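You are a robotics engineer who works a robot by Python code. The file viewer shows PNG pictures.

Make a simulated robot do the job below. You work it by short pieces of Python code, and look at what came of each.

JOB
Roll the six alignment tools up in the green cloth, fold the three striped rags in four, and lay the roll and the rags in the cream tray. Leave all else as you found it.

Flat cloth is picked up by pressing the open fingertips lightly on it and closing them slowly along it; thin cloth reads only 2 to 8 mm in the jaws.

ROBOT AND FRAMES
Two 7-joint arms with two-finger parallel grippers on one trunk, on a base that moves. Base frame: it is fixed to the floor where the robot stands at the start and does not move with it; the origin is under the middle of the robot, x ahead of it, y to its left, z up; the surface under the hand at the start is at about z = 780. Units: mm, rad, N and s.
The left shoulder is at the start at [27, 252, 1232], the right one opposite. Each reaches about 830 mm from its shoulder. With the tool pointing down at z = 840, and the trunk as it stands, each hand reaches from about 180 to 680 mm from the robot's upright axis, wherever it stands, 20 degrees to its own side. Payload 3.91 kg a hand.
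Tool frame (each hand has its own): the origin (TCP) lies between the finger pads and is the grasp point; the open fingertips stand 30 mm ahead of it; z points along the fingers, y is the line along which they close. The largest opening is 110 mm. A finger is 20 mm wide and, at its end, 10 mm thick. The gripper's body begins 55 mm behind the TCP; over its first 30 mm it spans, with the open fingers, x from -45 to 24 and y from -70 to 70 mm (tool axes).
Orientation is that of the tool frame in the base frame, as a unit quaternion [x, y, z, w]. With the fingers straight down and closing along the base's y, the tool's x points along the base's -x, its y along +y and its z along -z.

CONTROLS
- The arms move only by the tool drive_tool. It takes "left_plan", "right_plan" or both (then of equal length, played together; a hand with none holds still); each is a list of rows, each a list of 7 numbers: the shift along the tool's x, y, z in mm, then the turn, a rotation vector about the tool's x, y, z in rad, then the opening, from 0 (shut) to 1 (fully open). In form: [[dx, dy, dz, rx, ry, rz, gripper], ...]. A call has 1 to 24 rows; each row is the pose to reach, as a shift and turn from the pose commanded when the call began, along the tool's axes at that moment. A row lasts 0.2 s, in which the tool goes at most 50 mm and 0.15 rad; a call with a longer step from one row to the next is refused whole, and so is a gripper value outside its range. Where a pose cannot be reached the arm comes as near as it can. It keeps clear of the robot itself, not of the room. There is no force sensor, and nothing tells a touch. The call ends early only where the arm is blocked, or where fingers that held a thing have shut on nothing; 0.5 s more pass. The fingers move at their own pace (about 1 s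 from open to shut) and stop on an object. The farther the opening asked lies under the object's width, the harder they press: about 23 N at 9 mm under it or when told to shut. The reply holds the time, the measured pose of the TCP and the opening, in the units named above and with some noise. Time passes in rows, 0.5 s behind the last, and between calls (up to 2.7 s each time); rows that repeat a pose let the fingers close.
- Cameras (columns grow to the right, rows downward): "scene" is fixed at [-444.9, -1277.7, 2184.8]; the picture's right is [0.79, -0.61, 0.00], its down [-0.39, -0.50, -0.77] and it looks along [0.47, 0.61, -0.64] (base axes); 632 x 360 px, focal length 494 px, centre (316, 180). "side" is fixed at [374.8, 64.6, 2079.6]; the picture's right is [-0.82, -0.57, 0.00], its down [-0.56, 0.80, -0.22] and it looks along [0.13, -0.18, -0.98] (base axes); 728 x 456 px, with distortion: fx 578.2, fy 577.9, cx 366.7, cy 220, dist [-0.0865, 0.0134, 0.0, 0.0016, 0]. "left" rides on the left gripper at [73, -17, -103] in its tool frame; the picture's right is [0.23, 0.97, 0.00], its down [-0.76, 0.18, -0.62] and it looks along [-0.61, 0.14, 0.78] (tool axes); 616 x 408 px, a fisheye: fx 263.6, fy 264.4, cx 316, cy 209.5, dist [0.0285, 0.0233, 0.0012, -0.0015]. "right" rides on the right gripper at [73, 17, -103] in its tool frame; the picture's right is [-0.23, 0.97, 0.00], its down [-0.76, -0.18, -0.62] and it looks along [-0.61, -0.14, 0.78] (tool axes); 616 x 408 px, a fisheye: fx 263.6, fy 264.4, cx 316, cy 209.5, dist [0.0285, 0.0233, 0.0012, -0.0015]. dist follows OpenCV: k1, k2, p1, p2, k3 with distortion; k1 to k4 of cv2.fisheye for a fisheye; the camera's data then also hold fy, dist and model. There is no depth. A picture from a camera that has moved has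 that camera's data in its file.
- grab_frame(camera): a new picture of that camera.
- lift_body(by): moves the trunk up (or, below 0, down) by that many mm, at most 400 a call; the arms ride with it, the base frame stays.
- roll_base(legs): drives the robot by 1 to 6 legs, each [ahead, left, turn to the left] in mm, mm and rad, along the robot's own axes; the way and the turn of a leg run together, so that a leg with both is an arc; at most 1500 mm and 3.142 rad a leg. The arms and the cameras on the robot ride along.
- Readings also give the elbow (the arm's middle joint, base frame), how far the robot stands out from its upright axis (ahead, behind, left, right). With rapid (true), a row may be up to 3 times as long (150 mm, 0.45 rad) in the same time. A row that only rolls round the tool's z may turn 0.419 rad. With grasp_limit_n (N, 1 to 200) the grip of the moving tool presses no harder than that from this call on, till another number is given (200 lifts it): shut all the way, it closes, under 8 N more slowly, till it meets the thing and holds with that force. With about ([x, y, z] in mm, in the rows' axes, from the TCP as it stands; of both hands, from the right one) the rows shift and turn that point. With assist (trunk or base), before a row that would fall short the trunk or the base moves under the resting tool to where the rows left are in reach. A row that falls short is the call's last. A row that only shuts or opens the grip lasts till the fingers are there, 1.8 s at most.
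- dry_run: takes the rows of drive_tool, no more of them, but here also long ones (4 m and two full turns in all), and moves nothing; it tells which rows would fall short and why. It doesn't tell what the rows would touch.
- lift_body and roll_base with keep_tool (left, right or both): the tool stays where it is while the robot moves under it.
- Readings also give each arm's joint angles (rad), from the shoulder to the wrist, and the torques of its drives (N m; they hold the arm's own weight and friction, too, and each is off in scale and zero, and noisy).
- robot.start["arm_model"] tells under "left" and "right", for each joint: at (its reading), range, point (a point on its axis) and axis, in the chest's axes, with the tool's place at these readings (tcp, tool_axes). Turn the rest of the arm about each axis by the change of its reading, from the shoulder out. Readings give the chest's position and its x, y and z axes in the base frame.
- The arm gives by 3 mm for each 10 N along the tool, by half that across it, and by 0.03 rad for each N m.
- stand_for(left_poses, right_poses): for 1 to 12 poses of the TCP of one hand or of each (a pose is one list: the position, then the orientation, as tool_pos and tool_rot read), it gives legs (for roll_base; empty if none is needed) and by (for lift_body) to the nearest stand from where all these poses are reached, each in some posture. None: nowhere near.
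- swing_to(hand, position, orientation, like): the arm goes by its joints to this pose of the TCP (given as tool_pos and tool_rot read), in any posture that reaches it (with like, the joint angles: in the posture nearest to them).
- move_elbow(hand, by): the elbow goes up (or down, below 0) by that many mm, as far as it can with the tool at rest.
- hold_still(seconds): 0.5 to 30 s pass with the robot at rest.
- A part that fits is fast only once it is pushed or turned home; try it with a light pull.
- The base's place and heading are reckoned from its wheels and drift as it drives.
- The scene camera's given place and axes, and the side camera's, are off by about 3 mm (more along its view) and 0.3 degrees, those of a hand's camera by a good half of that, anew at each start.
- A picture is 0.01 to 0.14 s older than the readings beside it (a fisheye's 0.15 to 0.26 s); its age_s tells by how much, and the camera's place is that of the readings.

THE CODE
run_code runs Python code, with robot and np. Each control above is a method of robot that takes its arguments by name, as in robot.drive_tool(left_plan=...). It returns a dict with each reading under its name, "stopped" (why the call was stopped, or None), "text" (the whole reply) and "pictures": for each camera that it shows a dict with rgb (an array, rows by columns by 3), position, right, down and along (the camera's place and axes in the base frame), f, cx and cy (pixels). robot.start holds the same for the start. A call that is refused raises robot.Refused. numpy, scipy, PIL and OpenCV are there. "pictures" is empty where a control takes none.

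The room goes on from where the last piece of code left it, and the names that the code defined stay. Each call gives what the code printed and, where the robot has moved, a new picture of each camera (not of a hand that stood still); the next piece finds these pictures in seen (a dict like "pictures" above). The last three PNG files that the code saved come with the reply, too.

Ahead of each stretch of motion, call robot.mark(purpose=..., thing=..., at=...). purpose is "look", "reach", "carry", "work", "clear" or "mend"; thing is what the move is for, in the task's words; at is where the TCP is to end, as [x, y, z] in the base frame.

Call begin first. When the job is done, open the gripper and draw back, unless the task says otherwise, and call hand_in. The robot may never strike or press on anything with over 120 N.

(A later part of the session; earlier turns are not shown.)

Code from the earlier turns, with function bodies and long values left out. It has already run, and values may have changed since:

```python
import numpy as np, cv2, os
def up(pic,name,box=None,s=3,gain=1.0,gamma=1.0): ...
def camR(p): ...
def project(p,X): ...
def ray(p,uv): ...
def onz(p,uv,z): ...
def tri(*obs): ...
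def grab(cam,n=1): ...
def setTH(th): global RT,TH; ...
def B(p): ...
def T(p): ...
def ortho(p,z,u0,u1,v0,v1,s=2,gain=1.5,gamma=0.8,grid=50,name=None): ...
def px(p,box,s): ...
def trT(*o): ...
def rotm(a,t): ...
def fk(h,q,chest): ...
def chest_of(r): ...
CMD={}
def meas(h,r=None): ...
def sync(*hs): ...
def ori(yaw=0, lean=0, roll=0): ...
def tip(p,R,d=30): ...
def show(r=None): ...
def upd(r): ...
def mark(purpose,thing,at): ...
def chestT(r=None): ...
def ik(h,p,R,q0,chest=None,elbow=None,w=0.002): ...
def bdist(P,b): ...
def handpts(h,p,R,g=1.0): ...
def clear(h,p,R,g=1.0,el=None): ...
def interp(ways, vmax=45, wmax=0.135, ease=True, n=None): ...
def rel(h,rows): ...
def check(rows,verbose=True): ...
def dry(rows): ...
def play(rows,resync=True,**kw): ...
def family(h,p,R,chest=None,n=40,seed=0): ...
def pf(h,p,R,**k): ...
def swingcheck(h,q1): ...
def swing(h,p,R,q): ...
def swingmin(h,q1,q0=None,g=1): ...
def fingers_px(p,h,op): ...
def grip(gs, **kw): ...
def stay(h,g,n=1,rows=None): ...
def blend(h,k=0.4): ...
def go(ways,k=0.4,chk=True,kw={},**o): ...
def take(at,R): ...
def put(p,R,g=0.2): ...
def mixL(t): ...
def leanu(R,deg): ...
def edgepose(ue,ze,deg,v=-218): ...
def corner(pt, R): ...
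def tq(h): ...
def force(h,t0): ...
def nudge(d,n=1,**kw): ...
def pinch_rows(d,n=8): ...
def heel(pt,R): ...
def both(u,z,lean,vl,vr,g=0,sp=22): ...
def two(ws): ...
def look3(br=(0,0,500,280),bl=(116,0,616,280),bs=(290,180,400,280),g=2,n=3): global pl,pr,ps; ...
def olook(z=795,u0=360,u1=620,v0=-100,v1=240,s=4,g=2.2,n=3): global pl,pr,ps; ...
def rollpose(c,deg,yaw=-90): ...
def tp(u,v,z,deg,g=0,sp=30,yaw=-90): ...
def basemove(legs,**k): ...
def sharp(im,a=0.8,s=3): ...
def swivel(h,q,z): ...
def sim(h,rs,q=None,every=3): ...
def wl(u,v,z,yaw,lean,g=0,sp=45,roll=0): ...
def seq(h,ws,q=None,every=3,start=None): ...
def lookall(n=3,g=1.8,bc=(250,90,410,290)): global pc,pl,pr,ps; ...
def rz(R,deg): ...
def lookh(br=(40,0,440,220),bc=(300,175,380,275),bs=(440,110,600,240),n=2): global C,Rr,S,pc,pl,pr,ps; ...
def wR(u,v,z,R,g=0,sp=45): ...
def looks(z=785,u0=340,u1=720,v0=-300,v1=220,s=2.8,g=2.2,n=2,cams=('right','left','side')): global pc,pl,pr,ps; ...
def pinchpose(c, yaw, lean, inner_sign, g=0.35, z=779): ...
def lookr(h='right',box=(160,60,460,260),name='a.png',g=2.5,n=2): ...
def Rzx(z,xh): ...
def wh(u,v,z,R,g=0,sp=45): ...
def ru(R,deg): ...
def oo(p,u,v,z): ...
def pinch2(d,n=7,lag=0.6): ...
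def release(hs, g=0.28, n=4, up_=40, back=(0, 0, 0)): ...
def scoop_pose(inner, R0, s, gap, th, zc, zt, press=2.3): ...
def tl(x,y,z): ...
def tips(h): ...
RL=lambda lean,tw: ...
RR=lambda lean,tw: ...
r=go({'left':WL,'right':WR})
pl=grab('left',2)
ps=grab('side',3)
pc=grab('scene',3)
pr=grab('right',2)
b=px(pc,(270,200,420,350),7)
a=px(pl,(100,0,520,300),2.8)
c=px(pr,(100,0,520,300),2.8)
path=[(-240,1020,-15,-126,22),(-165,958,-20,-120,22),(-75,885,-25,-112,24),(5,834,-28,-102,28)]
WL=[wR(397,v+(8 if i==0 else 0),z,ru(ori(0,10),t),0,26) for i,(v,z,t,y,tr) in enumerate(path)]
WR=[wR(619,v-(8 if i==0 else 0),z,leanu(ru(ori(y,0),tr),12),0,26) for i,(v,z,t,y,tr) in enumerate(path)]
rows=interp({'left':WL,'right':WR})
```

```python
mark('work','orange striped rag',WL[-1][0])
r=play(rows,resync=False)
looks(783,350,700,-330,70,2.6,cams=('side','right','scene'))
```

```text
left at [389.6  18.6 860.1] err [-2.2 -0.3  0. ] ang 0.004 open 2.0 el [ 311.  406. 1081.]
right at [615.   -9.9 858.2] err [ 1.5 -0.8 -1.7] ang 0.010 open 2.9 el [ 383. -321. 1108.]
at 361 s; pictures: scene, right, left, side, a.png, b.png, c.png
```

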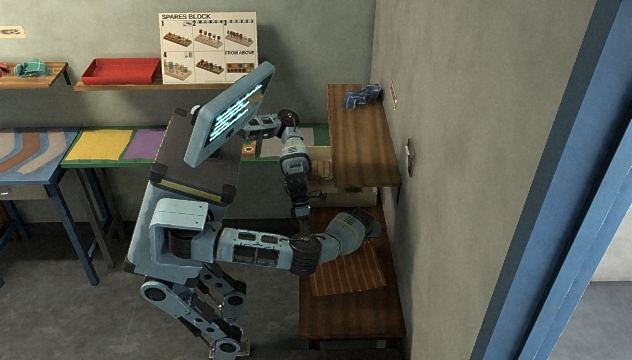

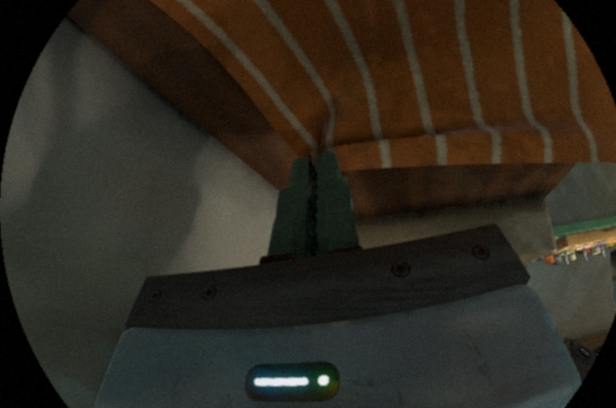

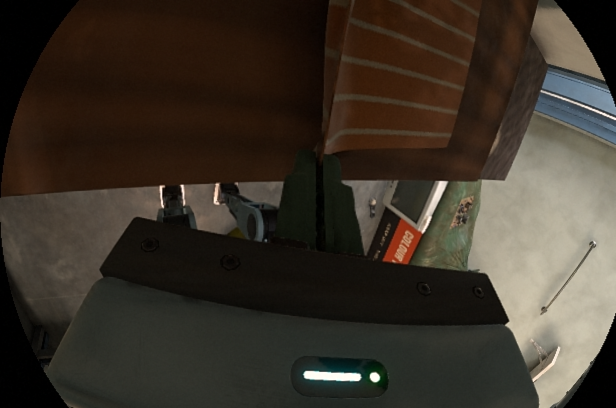

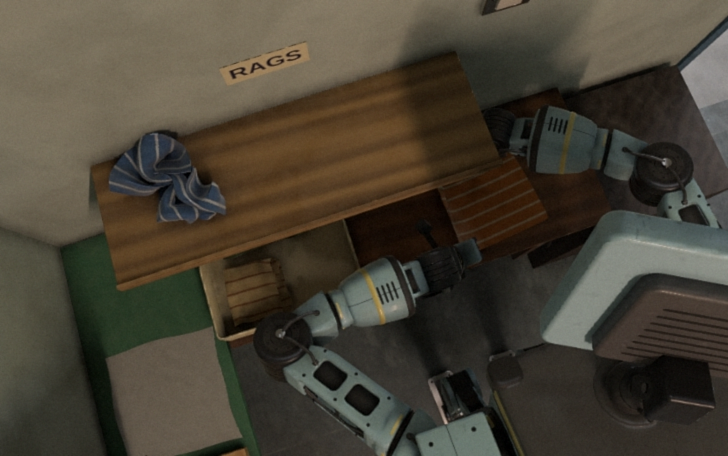

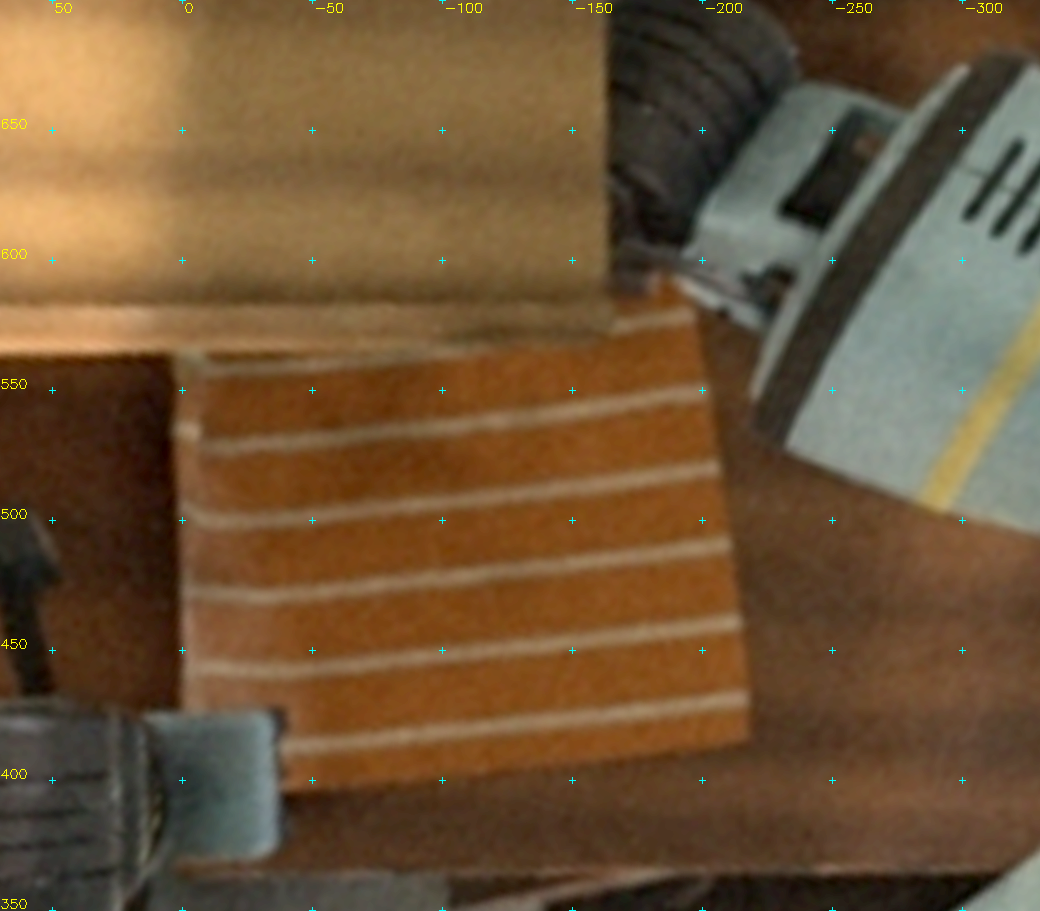

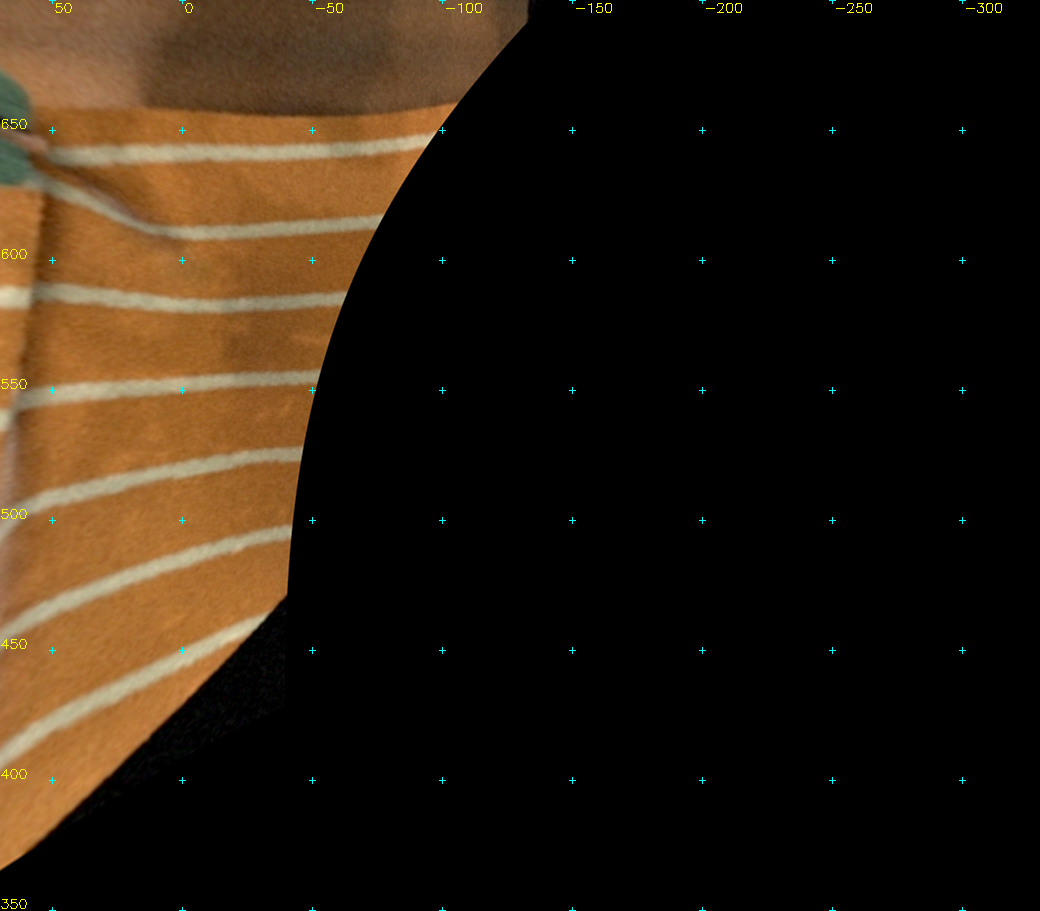

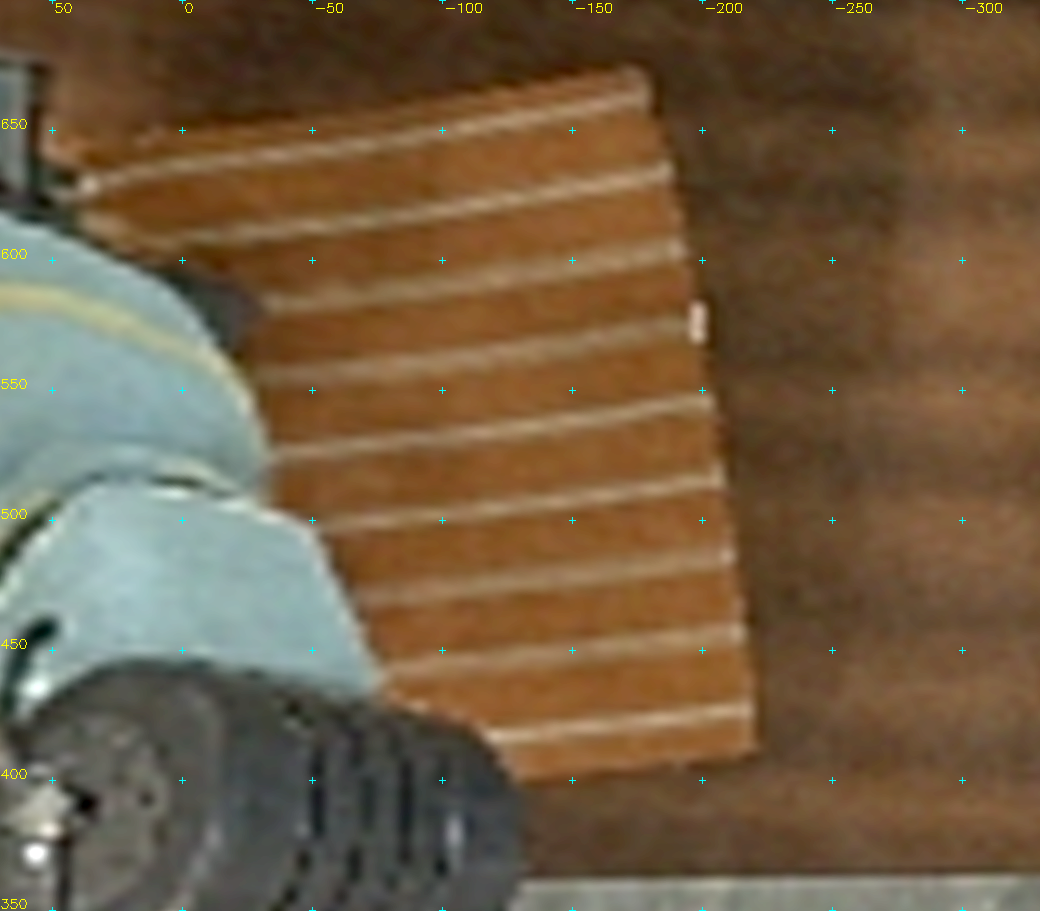

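```python
ortho(pl,783,350,700,-330,70,s=2.6,gain=2.4,name='a.png')
Lp=[(400,-35,856,-12,3),(408,-105,858,2,6),(415,-165,826,9,8),(419,-194,800,12,9)]
Rp_=[(622,-20,848,-104,32),(629,-72,850,-104,38),(636,-122,822,-104,43),(639,-147,801,-104,45)]
WL=[wR(u,v,z,ru(ori(y,12),t),0,22) for u,v,z,t,y in Lp]
WR=[wR(u,v,z,leanu(ru(ori(y,0),t),8),0,22) for u,v,z,y,t in Rp_]
rows=interp({'left':WL,'right':WR})
print([round(np.linalg.norm((a[0]+30*a[1][:,2])-(b[0]+30*b[1][:,2]))) for a,b in zip(rows['left'],rows['right'])])
ql=sim('left',rows['left']); qr=sim('right',rows['right'])
_=dry(rows)
```

```text
[222, 222, 223, 223, 223, 223, 224, 224, 225, 225, 225, 225, 225]
   0 [392.  10. 867.] [ 1.7   0.68 -1.71  2.19 -2.14  1.02  1.67] [ 323.  390. 1086.] 0.0
   3 [395. -46. 886.] [ 1.82  0.33 -1.72  2.03 -2.03  1.38  1.85] [ 377.  284. 1110.] 0.0
   6 [ 402. -107.  887.] [ 1.85  0.03 -1.72  1.75 -1.93  1.54  1.86] [ 386.  187. 1117.] 0.0
   9 [ 408. -162.  861.] [ 1.81 -0.2  -1.77  1.43 -1.91  1.58  1.81] [ 370.  109. 1105.] 0.0
   12 [ 413. -201.  829.] [ 1.68 -0.38 -1.76  1.12 -2.    1.62  1.7 ] [ 339.   54. 1073.] 0.0
  min {'shelf': 35, 'lip': 35, 'tips': 16}
   0 [614. -13. 863.] [ 1.82  0.17 -1.76  1.09 -1.41  0.81  2.57] [ 383. -326. 1108.] 0.0
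   3 [620. -47. 873.] [ 1.79  0.26 -1.67  1.08 -1.29  0.86  2.44] [ 378. -354. 1100.] 0.0
   6 [626. -91. 873.] [ 1.74  0.37 -1.6   1.11 -1.21  0.87  2.28] [ 366. -392. 1088.] 0.0
   9 [ 632. -135.  849.] [ 1.64  0.43 -1.51  1.03 -1.12  0.9   2.06] [ 352. -411. 1063.] 0.0
   12 [ 636. -168.  822.] [ 1.57  0.44 -1.44  0.91 -1.04  0.95  1.87] [ 343. -414. 1044.] 0.0
  min {'wall': 7, 'table': 40, 'brk': 35, 'tips': 14}
left hand would fall short: row 12, 13 (row 12: the arm would meet the robot's body; short by 10.0 mm and 0.017 rad; no clear posture reaches the last pose from here; it does with the base 0.0 mm ahead and -100.0 to the left; it does with the tool turned by [-0.244, -0.07, -0.087] rad about the base axes; with assist the robot looks for a place from which the rows are in reach)
at 361 s; pictures: scene, side, a.png
```

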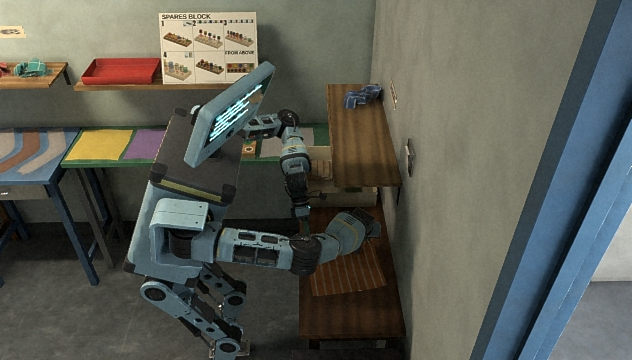

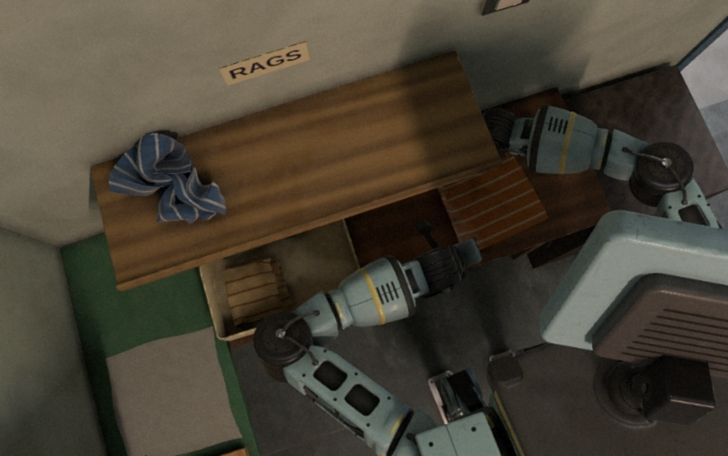

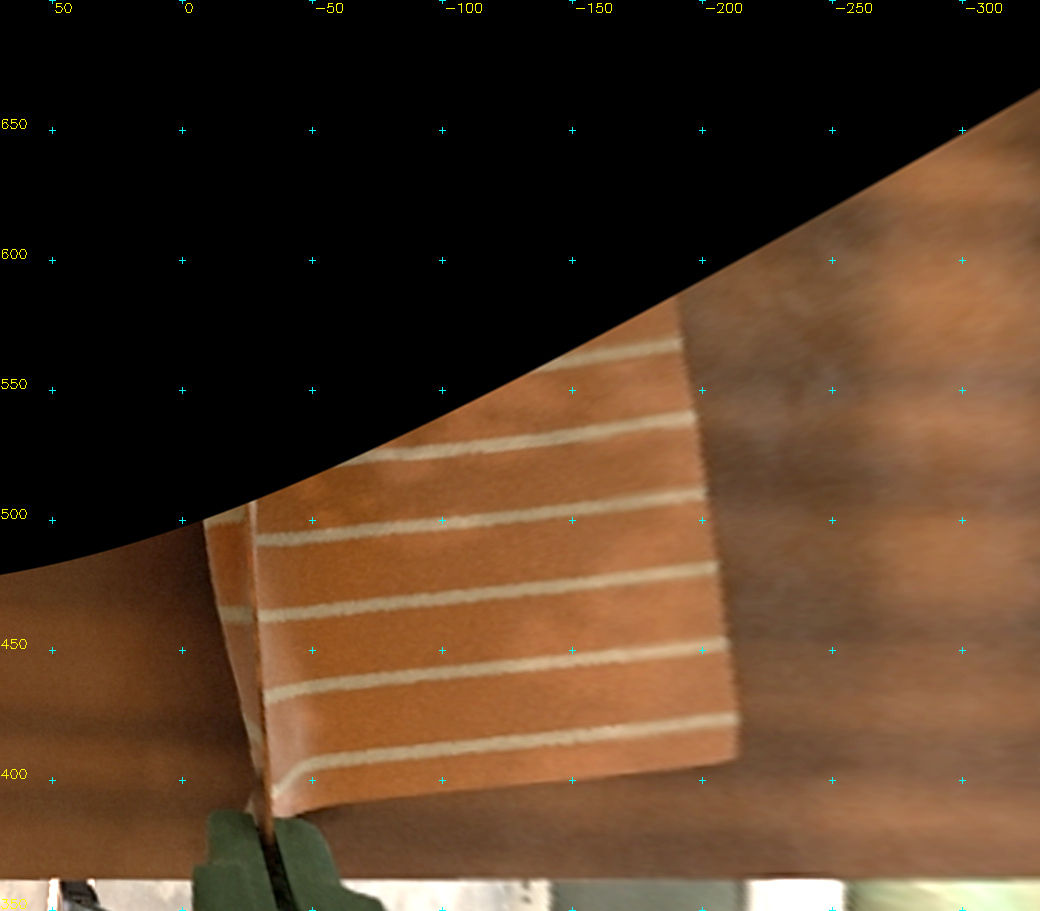

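```python
WL=[wR(394,72,833,ru(ori(-3,10),-28),0,24)]
WR=[wR(616,52,833,leanu(ru(ori(-100,0),31),12),0,24)]
rows=interp({'left':WL,'right':WR}); res=check(rows)
assert min(v for h in res for k,v in res[h].items())>8
r=play(rows,resync=False)
looks(783,350,700,-280,120,2.6,cams=('side','left','scene'))
```

```text
left 4 rows ikerr 0.0 {'tips': 47} q [ 1.7   0.95 -1.75  2.24 -2.06  0.84  1.38] el [ 264.  460. 1100.]
right 4 rows ikerr 0.0 {'shelf': 44, 'wall': 37, 'brk': 42, 'tips': 47} q [ 1.79  0.05 -1.74  0.99 -1.42  0.77  2.53] el [ 382. -287. 1098.]
left at [387.5  86.3 858.9] err [-1.3  0.2 -0.1] ang 0.008 open 2.0 el [ 264.  459. 1102.]
right at [611.7  35.4 856.3] err [ 1.1 -1.1 -1.9] ang 0.006 open 2.9 el [ 381. -286. 1097.]
at 362 s; pictures: scene, right, left, side, a.png, b.png, c.png
```

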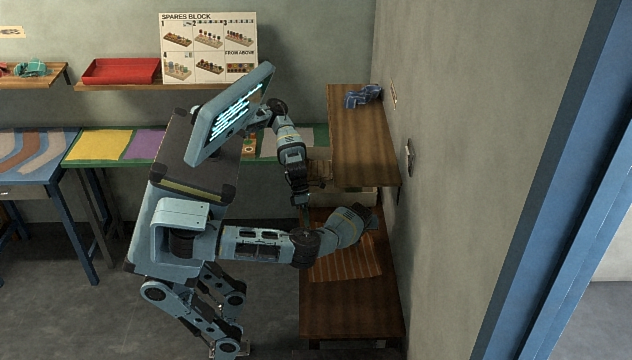

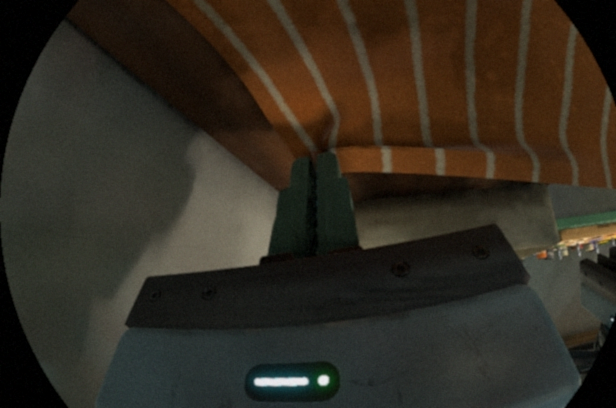

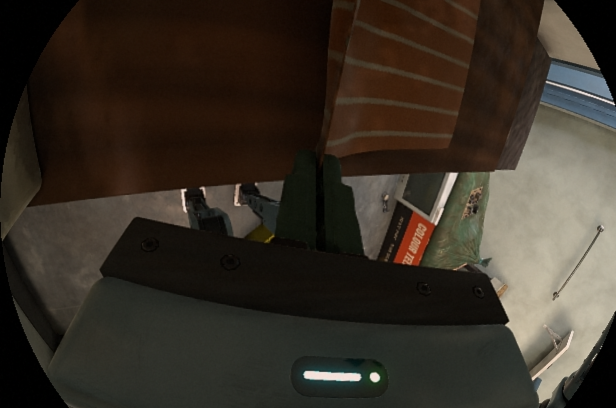

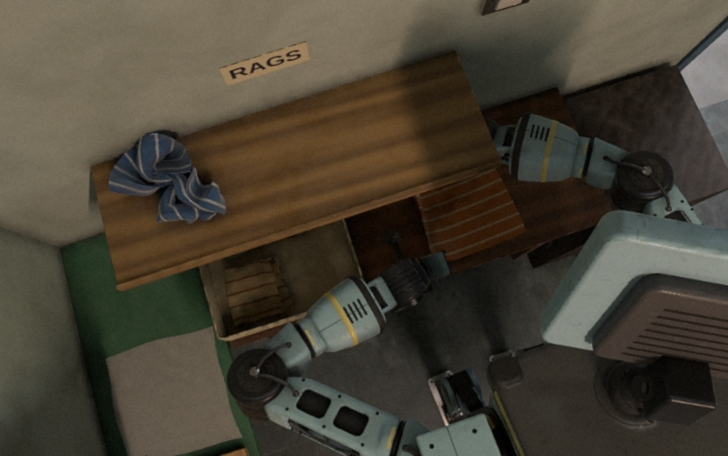

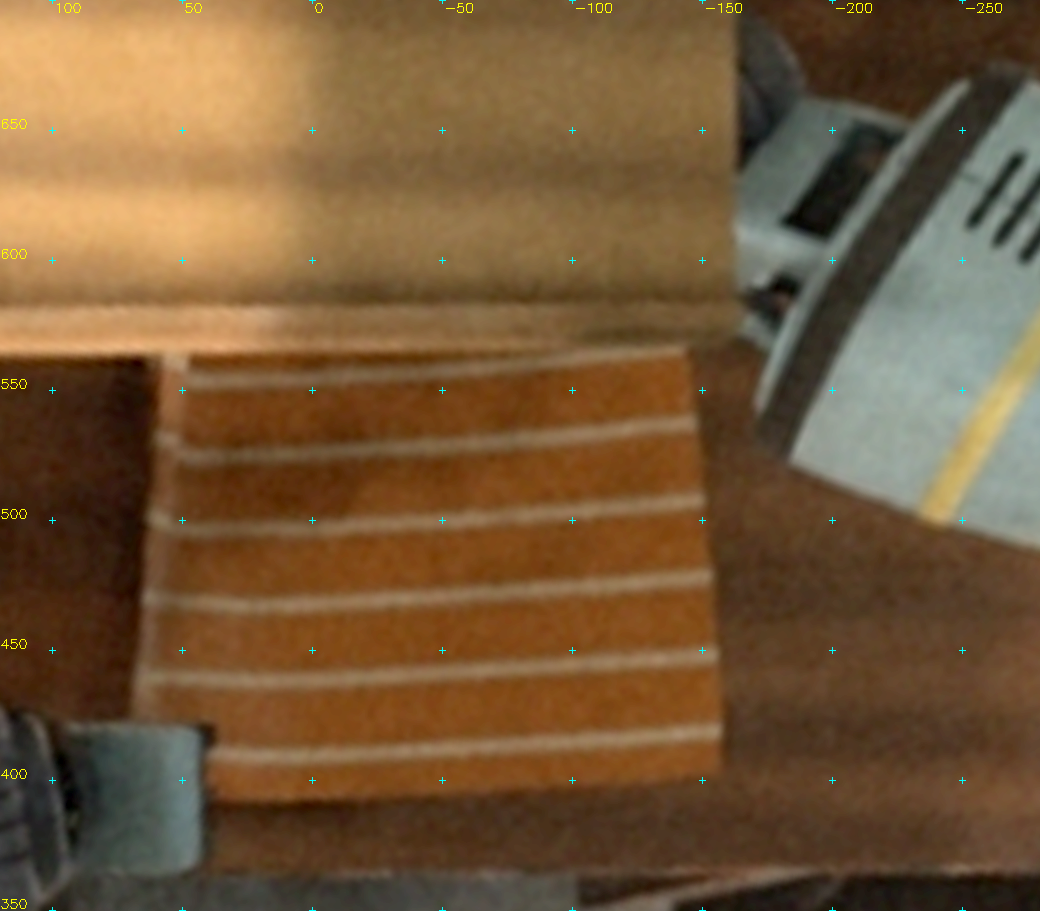

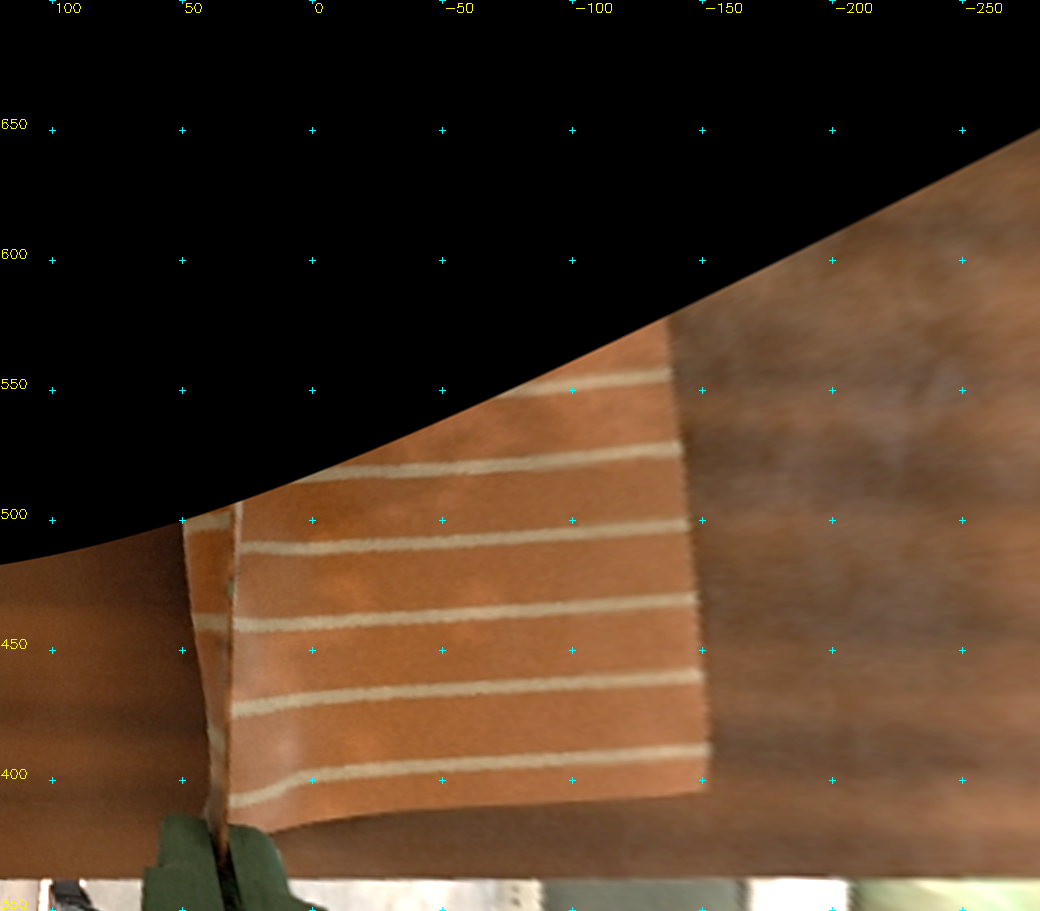

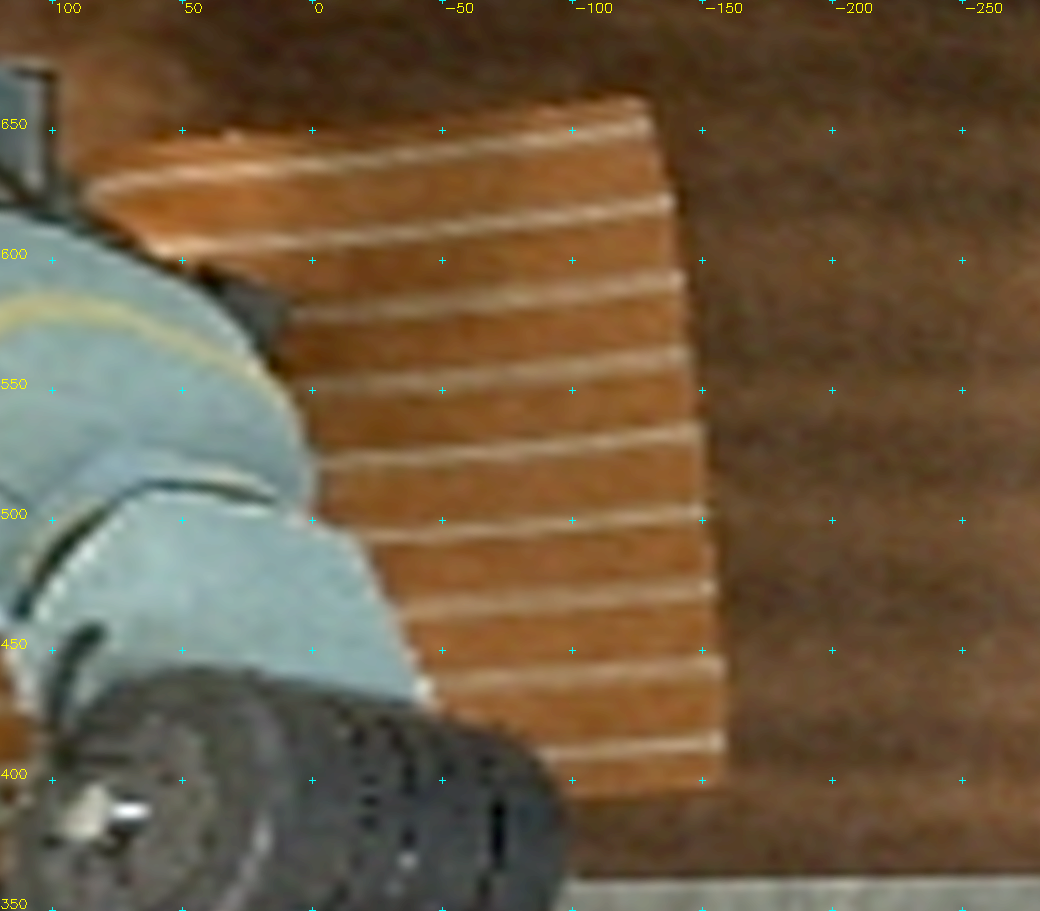

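```python
Lp=[(394,30,858,-10,0),(398,-45,860,6,3),(403,-103,828,16,5),(406,-130,800,20,6)]
Rp_=[(616,28,849,-102,34),(620,-22,852,-104,39),(625,-70,824,-104,43),(627,-94,802,-104,45)]
WL=[wR(u,v,z,ru(ori(y,10),t),0,22) for u,v,z,t,y in Lp]
WR=[wR(u,v,z,leanu(ru(ori(y,0),t),9),0,22) for u,v,z,y,t in Rp_]
rows=interp({'left':WL,'right':WR}); res=check(rows)
dd_=robot.dry_run(**{h+'_plan':rel(h,rs) for h,rs in rows.items()}); print(dd_['text'][:300])
assert 'every row' in dd_['text'] and min(v for h in res for k,v in res[h].items())>8
mark('work','orange striped rag',WL[-1][0])
r=play(rows,resync=False)
looks(785,350,700,-280,120,2.6,cams=('side','left'))
up(pr,'c.png',box=(100,0,520,300),s=2.8,gain=2.2,gamma=0.8)
```

```text
left 13 rows ikerr 0.0 {'shelf': 33, 'lip': 33, 'tips': 15} q [ 1.78 -0.28 -1.88  1.31 -1.85  1.65  1.73] el [ 360.   86. 1095.]
right 13 rows ikerr 0.0 {'shelf': 41, 'wall': 21, 'table': 40, 'brk': 32, 'tips': 15} q [ 1.57  0.4  -1.47  1.01 -1.12  0.84  2.  ] el [ 347. -400. 1042.]
every row is in reach
left at [ 397.9 -140.9  828.5] err [-2.9 -0.3  0.9] ang 0.004 open 2.0 el [ 360.   86. 1096.]
right at [ 624.4 -117.6  822. ] err [ 0.7 -2.4 -1. ] ang 0.007 open 2.9 el [ 347. -401. 1042.]
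at 365 s; pictures: scene, right, left, side, a.png, b.png, c.png
```

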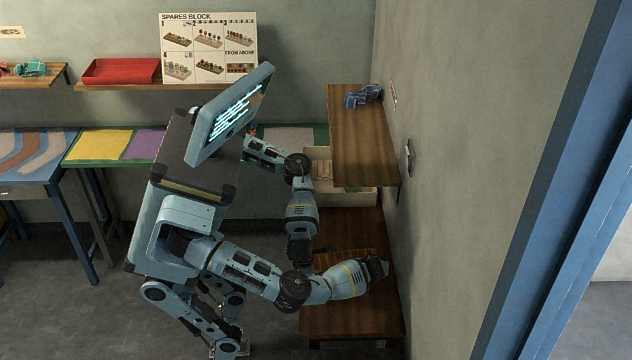

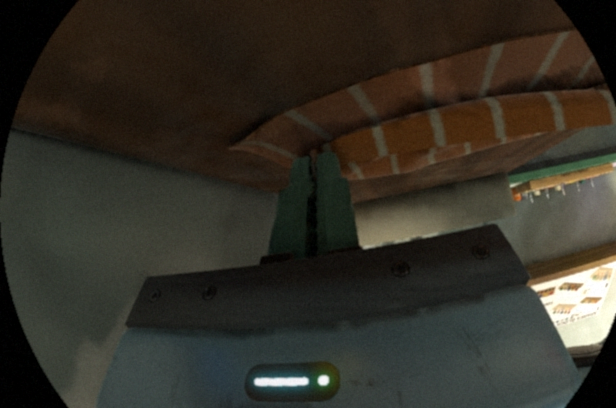

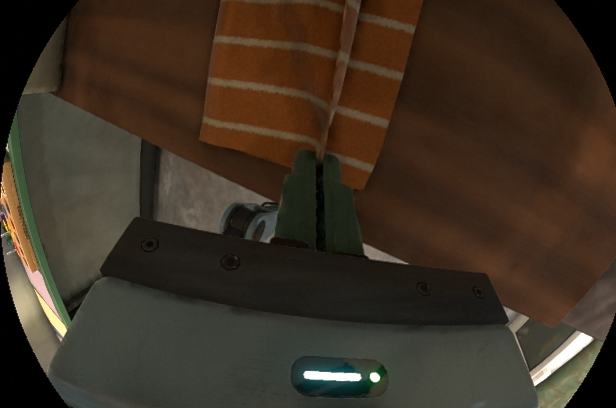

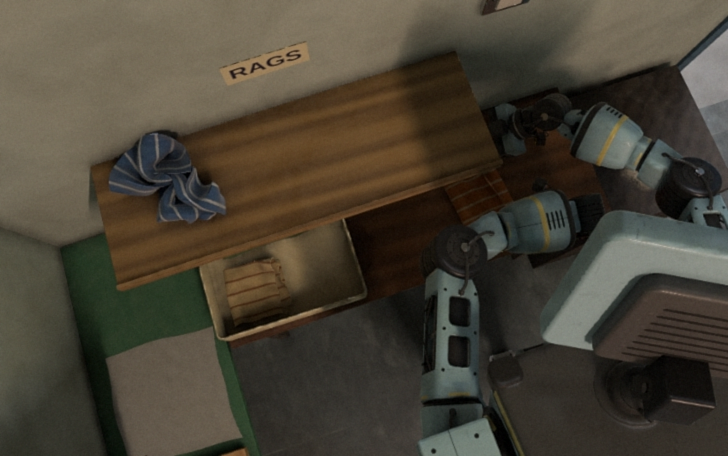

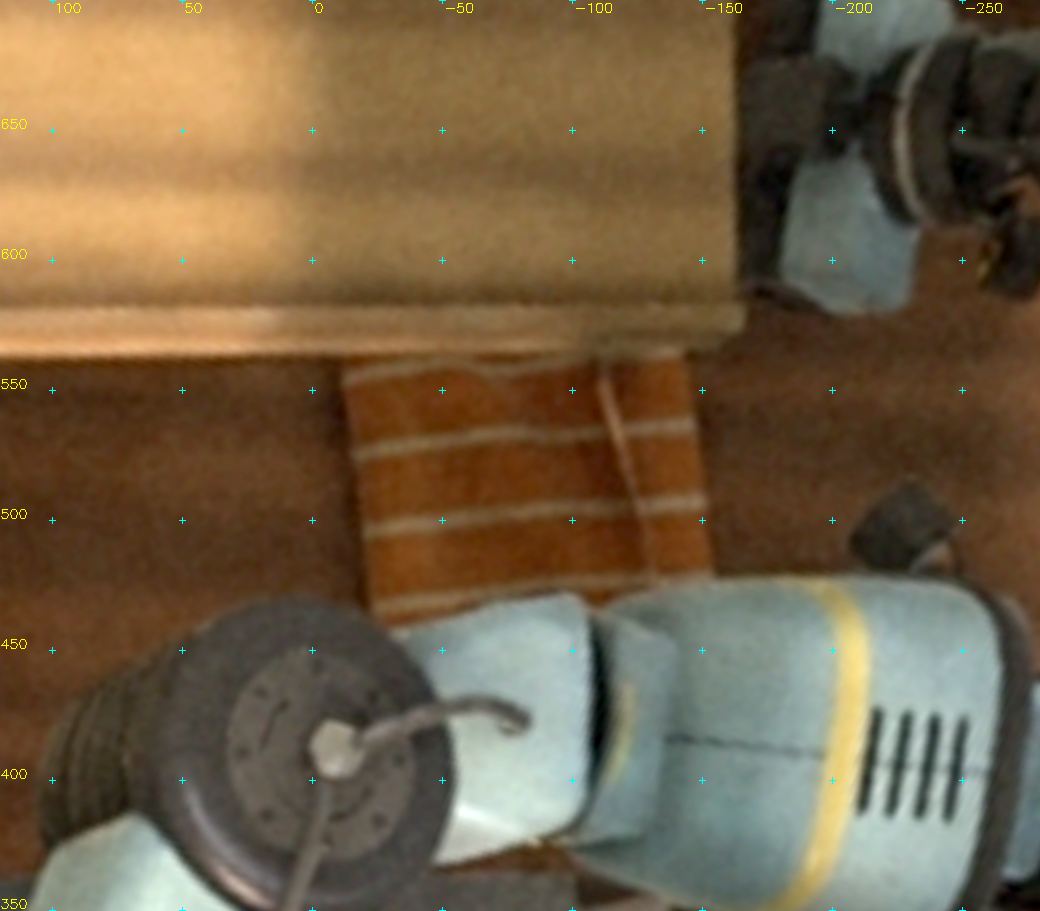

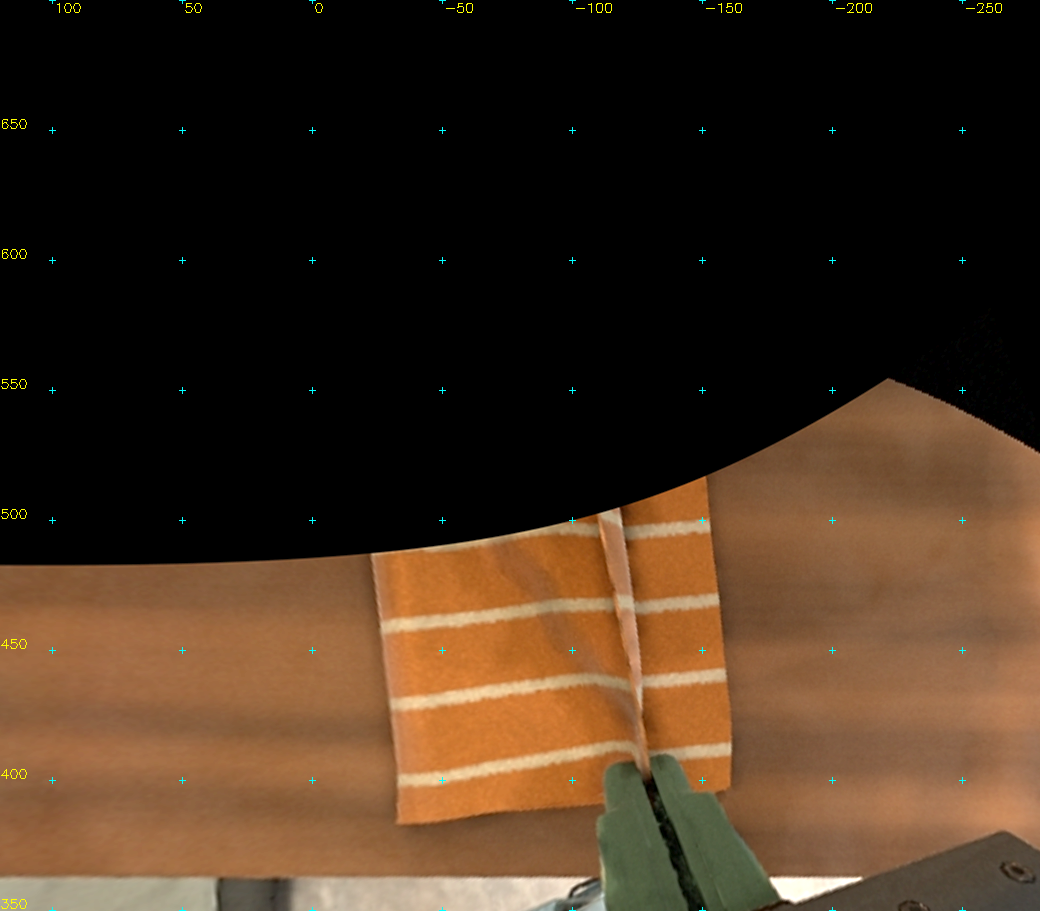

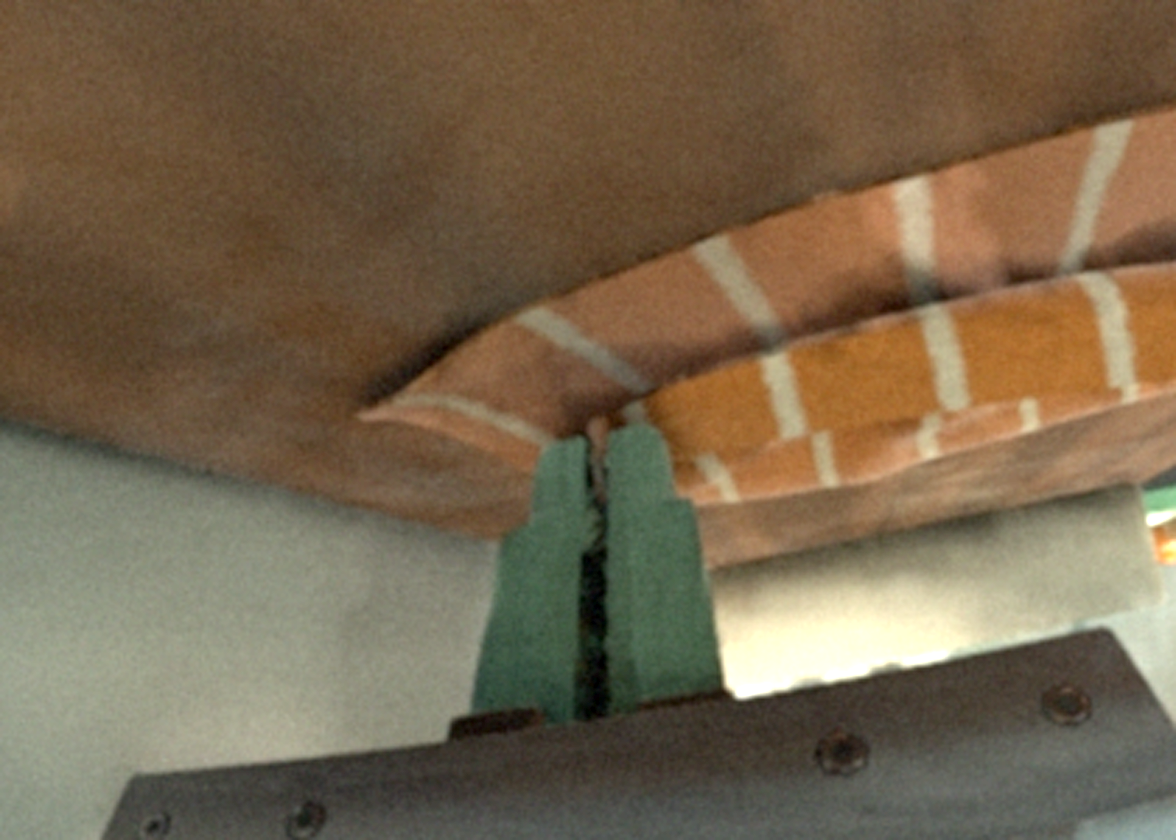

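```python
mark('clear','orange striped rag',(400,-165,880))
pL,RL_=CMD['left']; pR,RR_=CMD['right']; tL=tips('left'); tR=tips('right')
rl=[wR(*(tL+d_),ru(ori(6,10),t),g)[:3] for d_,t,g in [((0,-4,-1),20,0.06),((0,-9,-2),19,0.13),((0,-18,-3),16,0.16),((0,-29,-1),12,0.16),((0,-35,10),8,0.18),((0,-34,28),3,0.22),((-2,-28,45),-2,0.26),((-4,-24,52),-4,0.3)]]
rr=[(pR+np.array(d_,float),RR_,g) for d_,g in [((0,-3,-1),0.08),((0,-5,-2),0.16),((0,-9,-2),0.22),((0,-22,0),0.24),((-2,-40,8),0.26),((-5,-58,22),0.28),((-8,-70,36),0.3),((-10,-75,42),0.3)]]
rows={'left':rl,'right':rr}; res=check(rows)
dd_=robot.dry_run(**{h+'_plan':rel(h,rs) for h,rs in rows.items()}); print(dd_['text'][:300])
assert 'every row' in dd_['text'] and min(v for h in res for k,v in res[h].items())>6
r=play(rows)
looks(785,350,700,-280,120,2.6,cams=('side','left'))
up(pr,'c.png',box=(100,0,616,300),s=2.3,gain=2.2,gamma=0.8)
```

```text
left 8 rows ikerr 0.0 {'shelf': 39, 'lip': 39, 'tips': 10} q [ 1.82 -0.04 -1.71  1.66 -1.93  1.43  1.86] el [ 383.  162. 1110.]
right 8 rows ikerr 0.0 {'wall': 21, 'table': 38, 'tips': 12} q [ 1.61  0.61 -1.45  1.19 -1.09  0.92  2.01] el [ 326. -465. 1065.]
every row is in reach
left at [ 394.  -152.7  882.2] err [-2.8 -0.3  0.7] ang 0.003 open 32.9 el [ 383.  163. 1110.]
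right at [ 615.3 -192.3  864.1] err [ 1.6 -2.1 -0.9] ang 0.006 open 32.7 el [ 327. -464. 1065.]
at 368 s; pictures: scene, right, left, side, a.png, b.png, c.png
```

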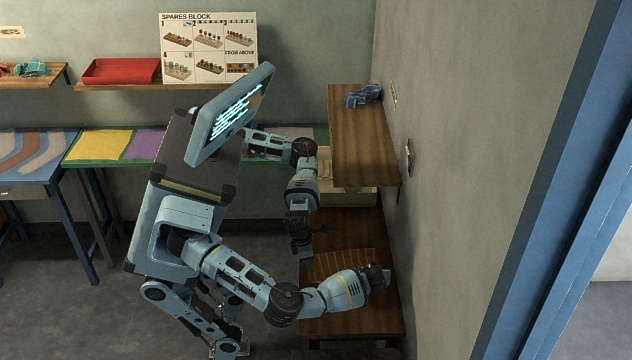

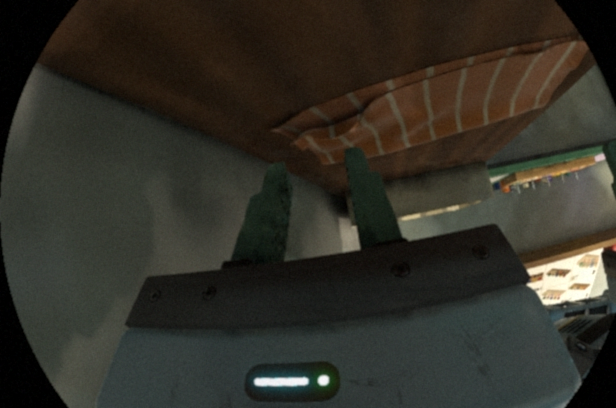

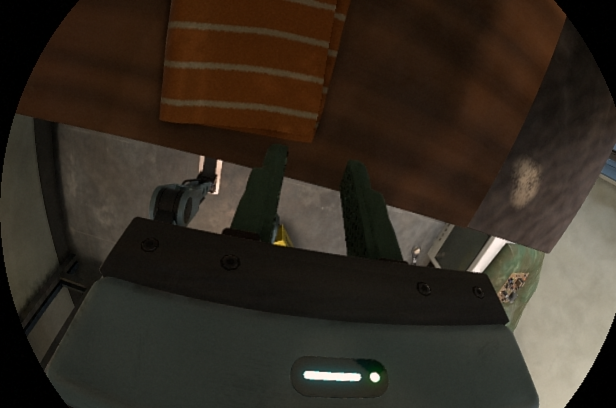

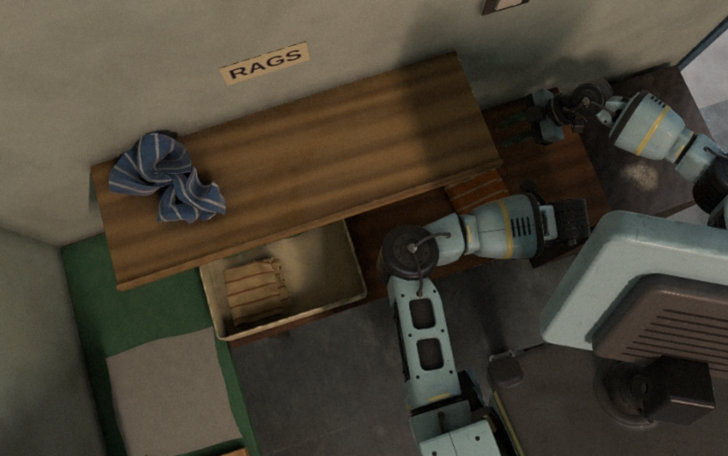

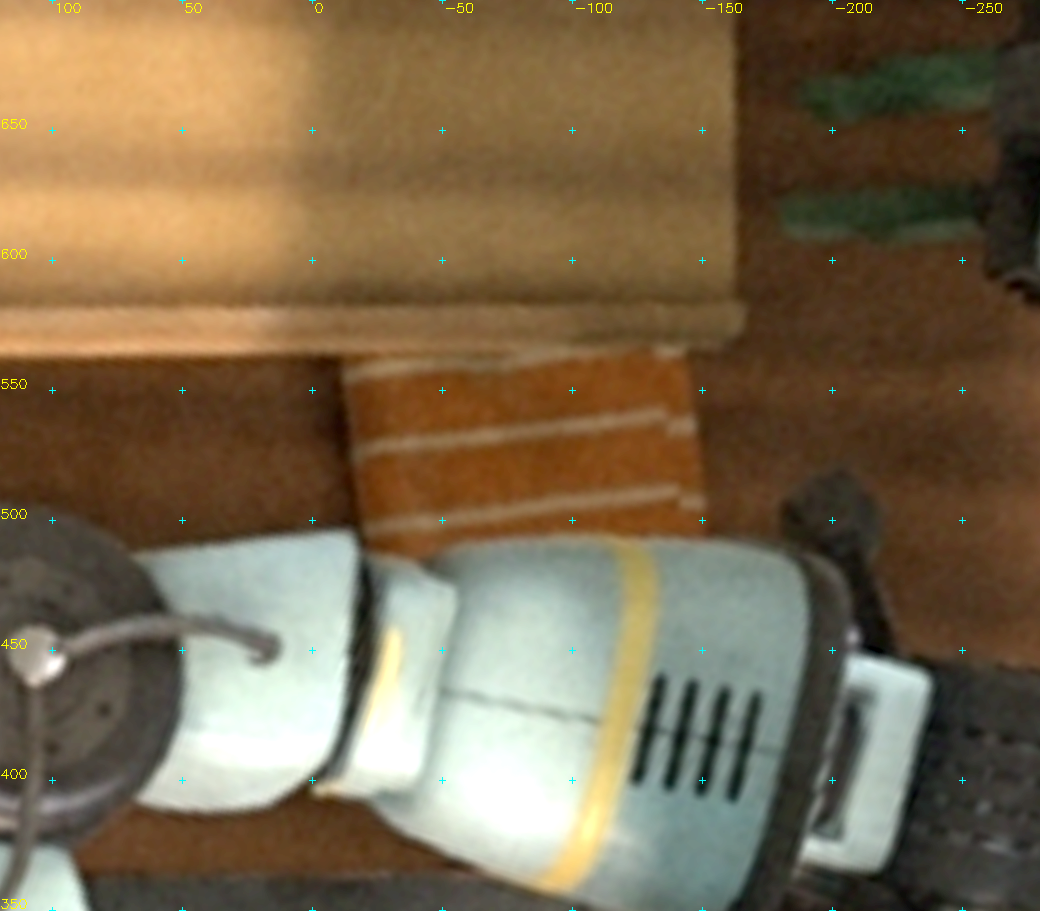

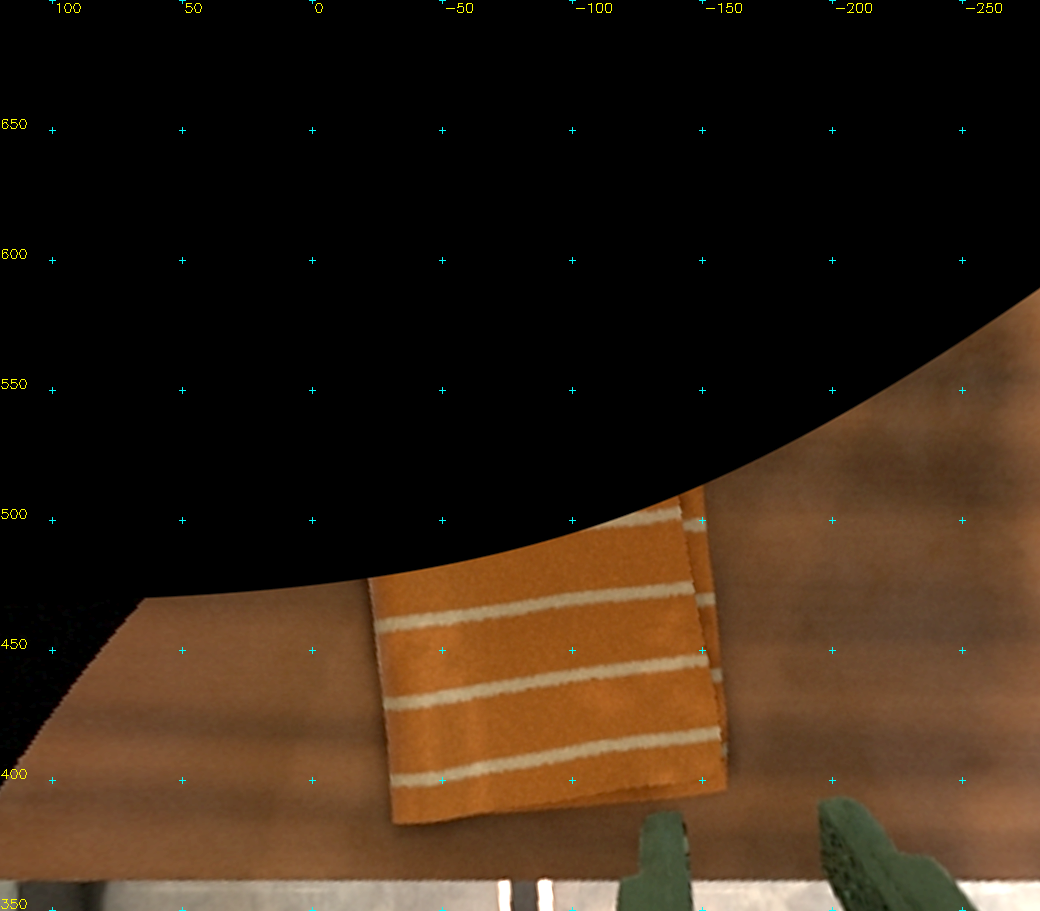

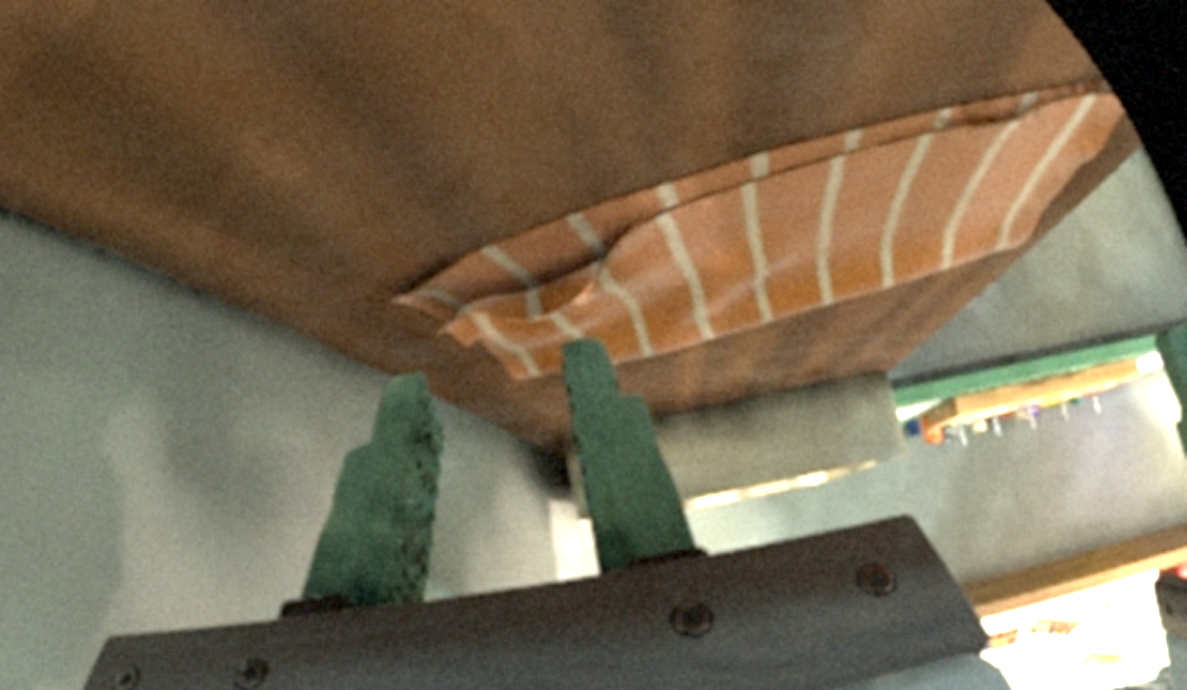

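```python
pr=grab('right',8); pc=grab('scene',6)
up(pr,'a.png',box=(260,75,420,175),s=7.5,gain=2.6,gamma=0.8)
ortho(pr,785,540,700,-170,30,s=5,gain=2.6,name='b.png',grid=20)
up(pc,'c.png',box=(300,235,400,295),s=12,gain=2.2,gamma=0.8)
```

```text
at 368 s; pictures: a.png, b.png, c.png
```

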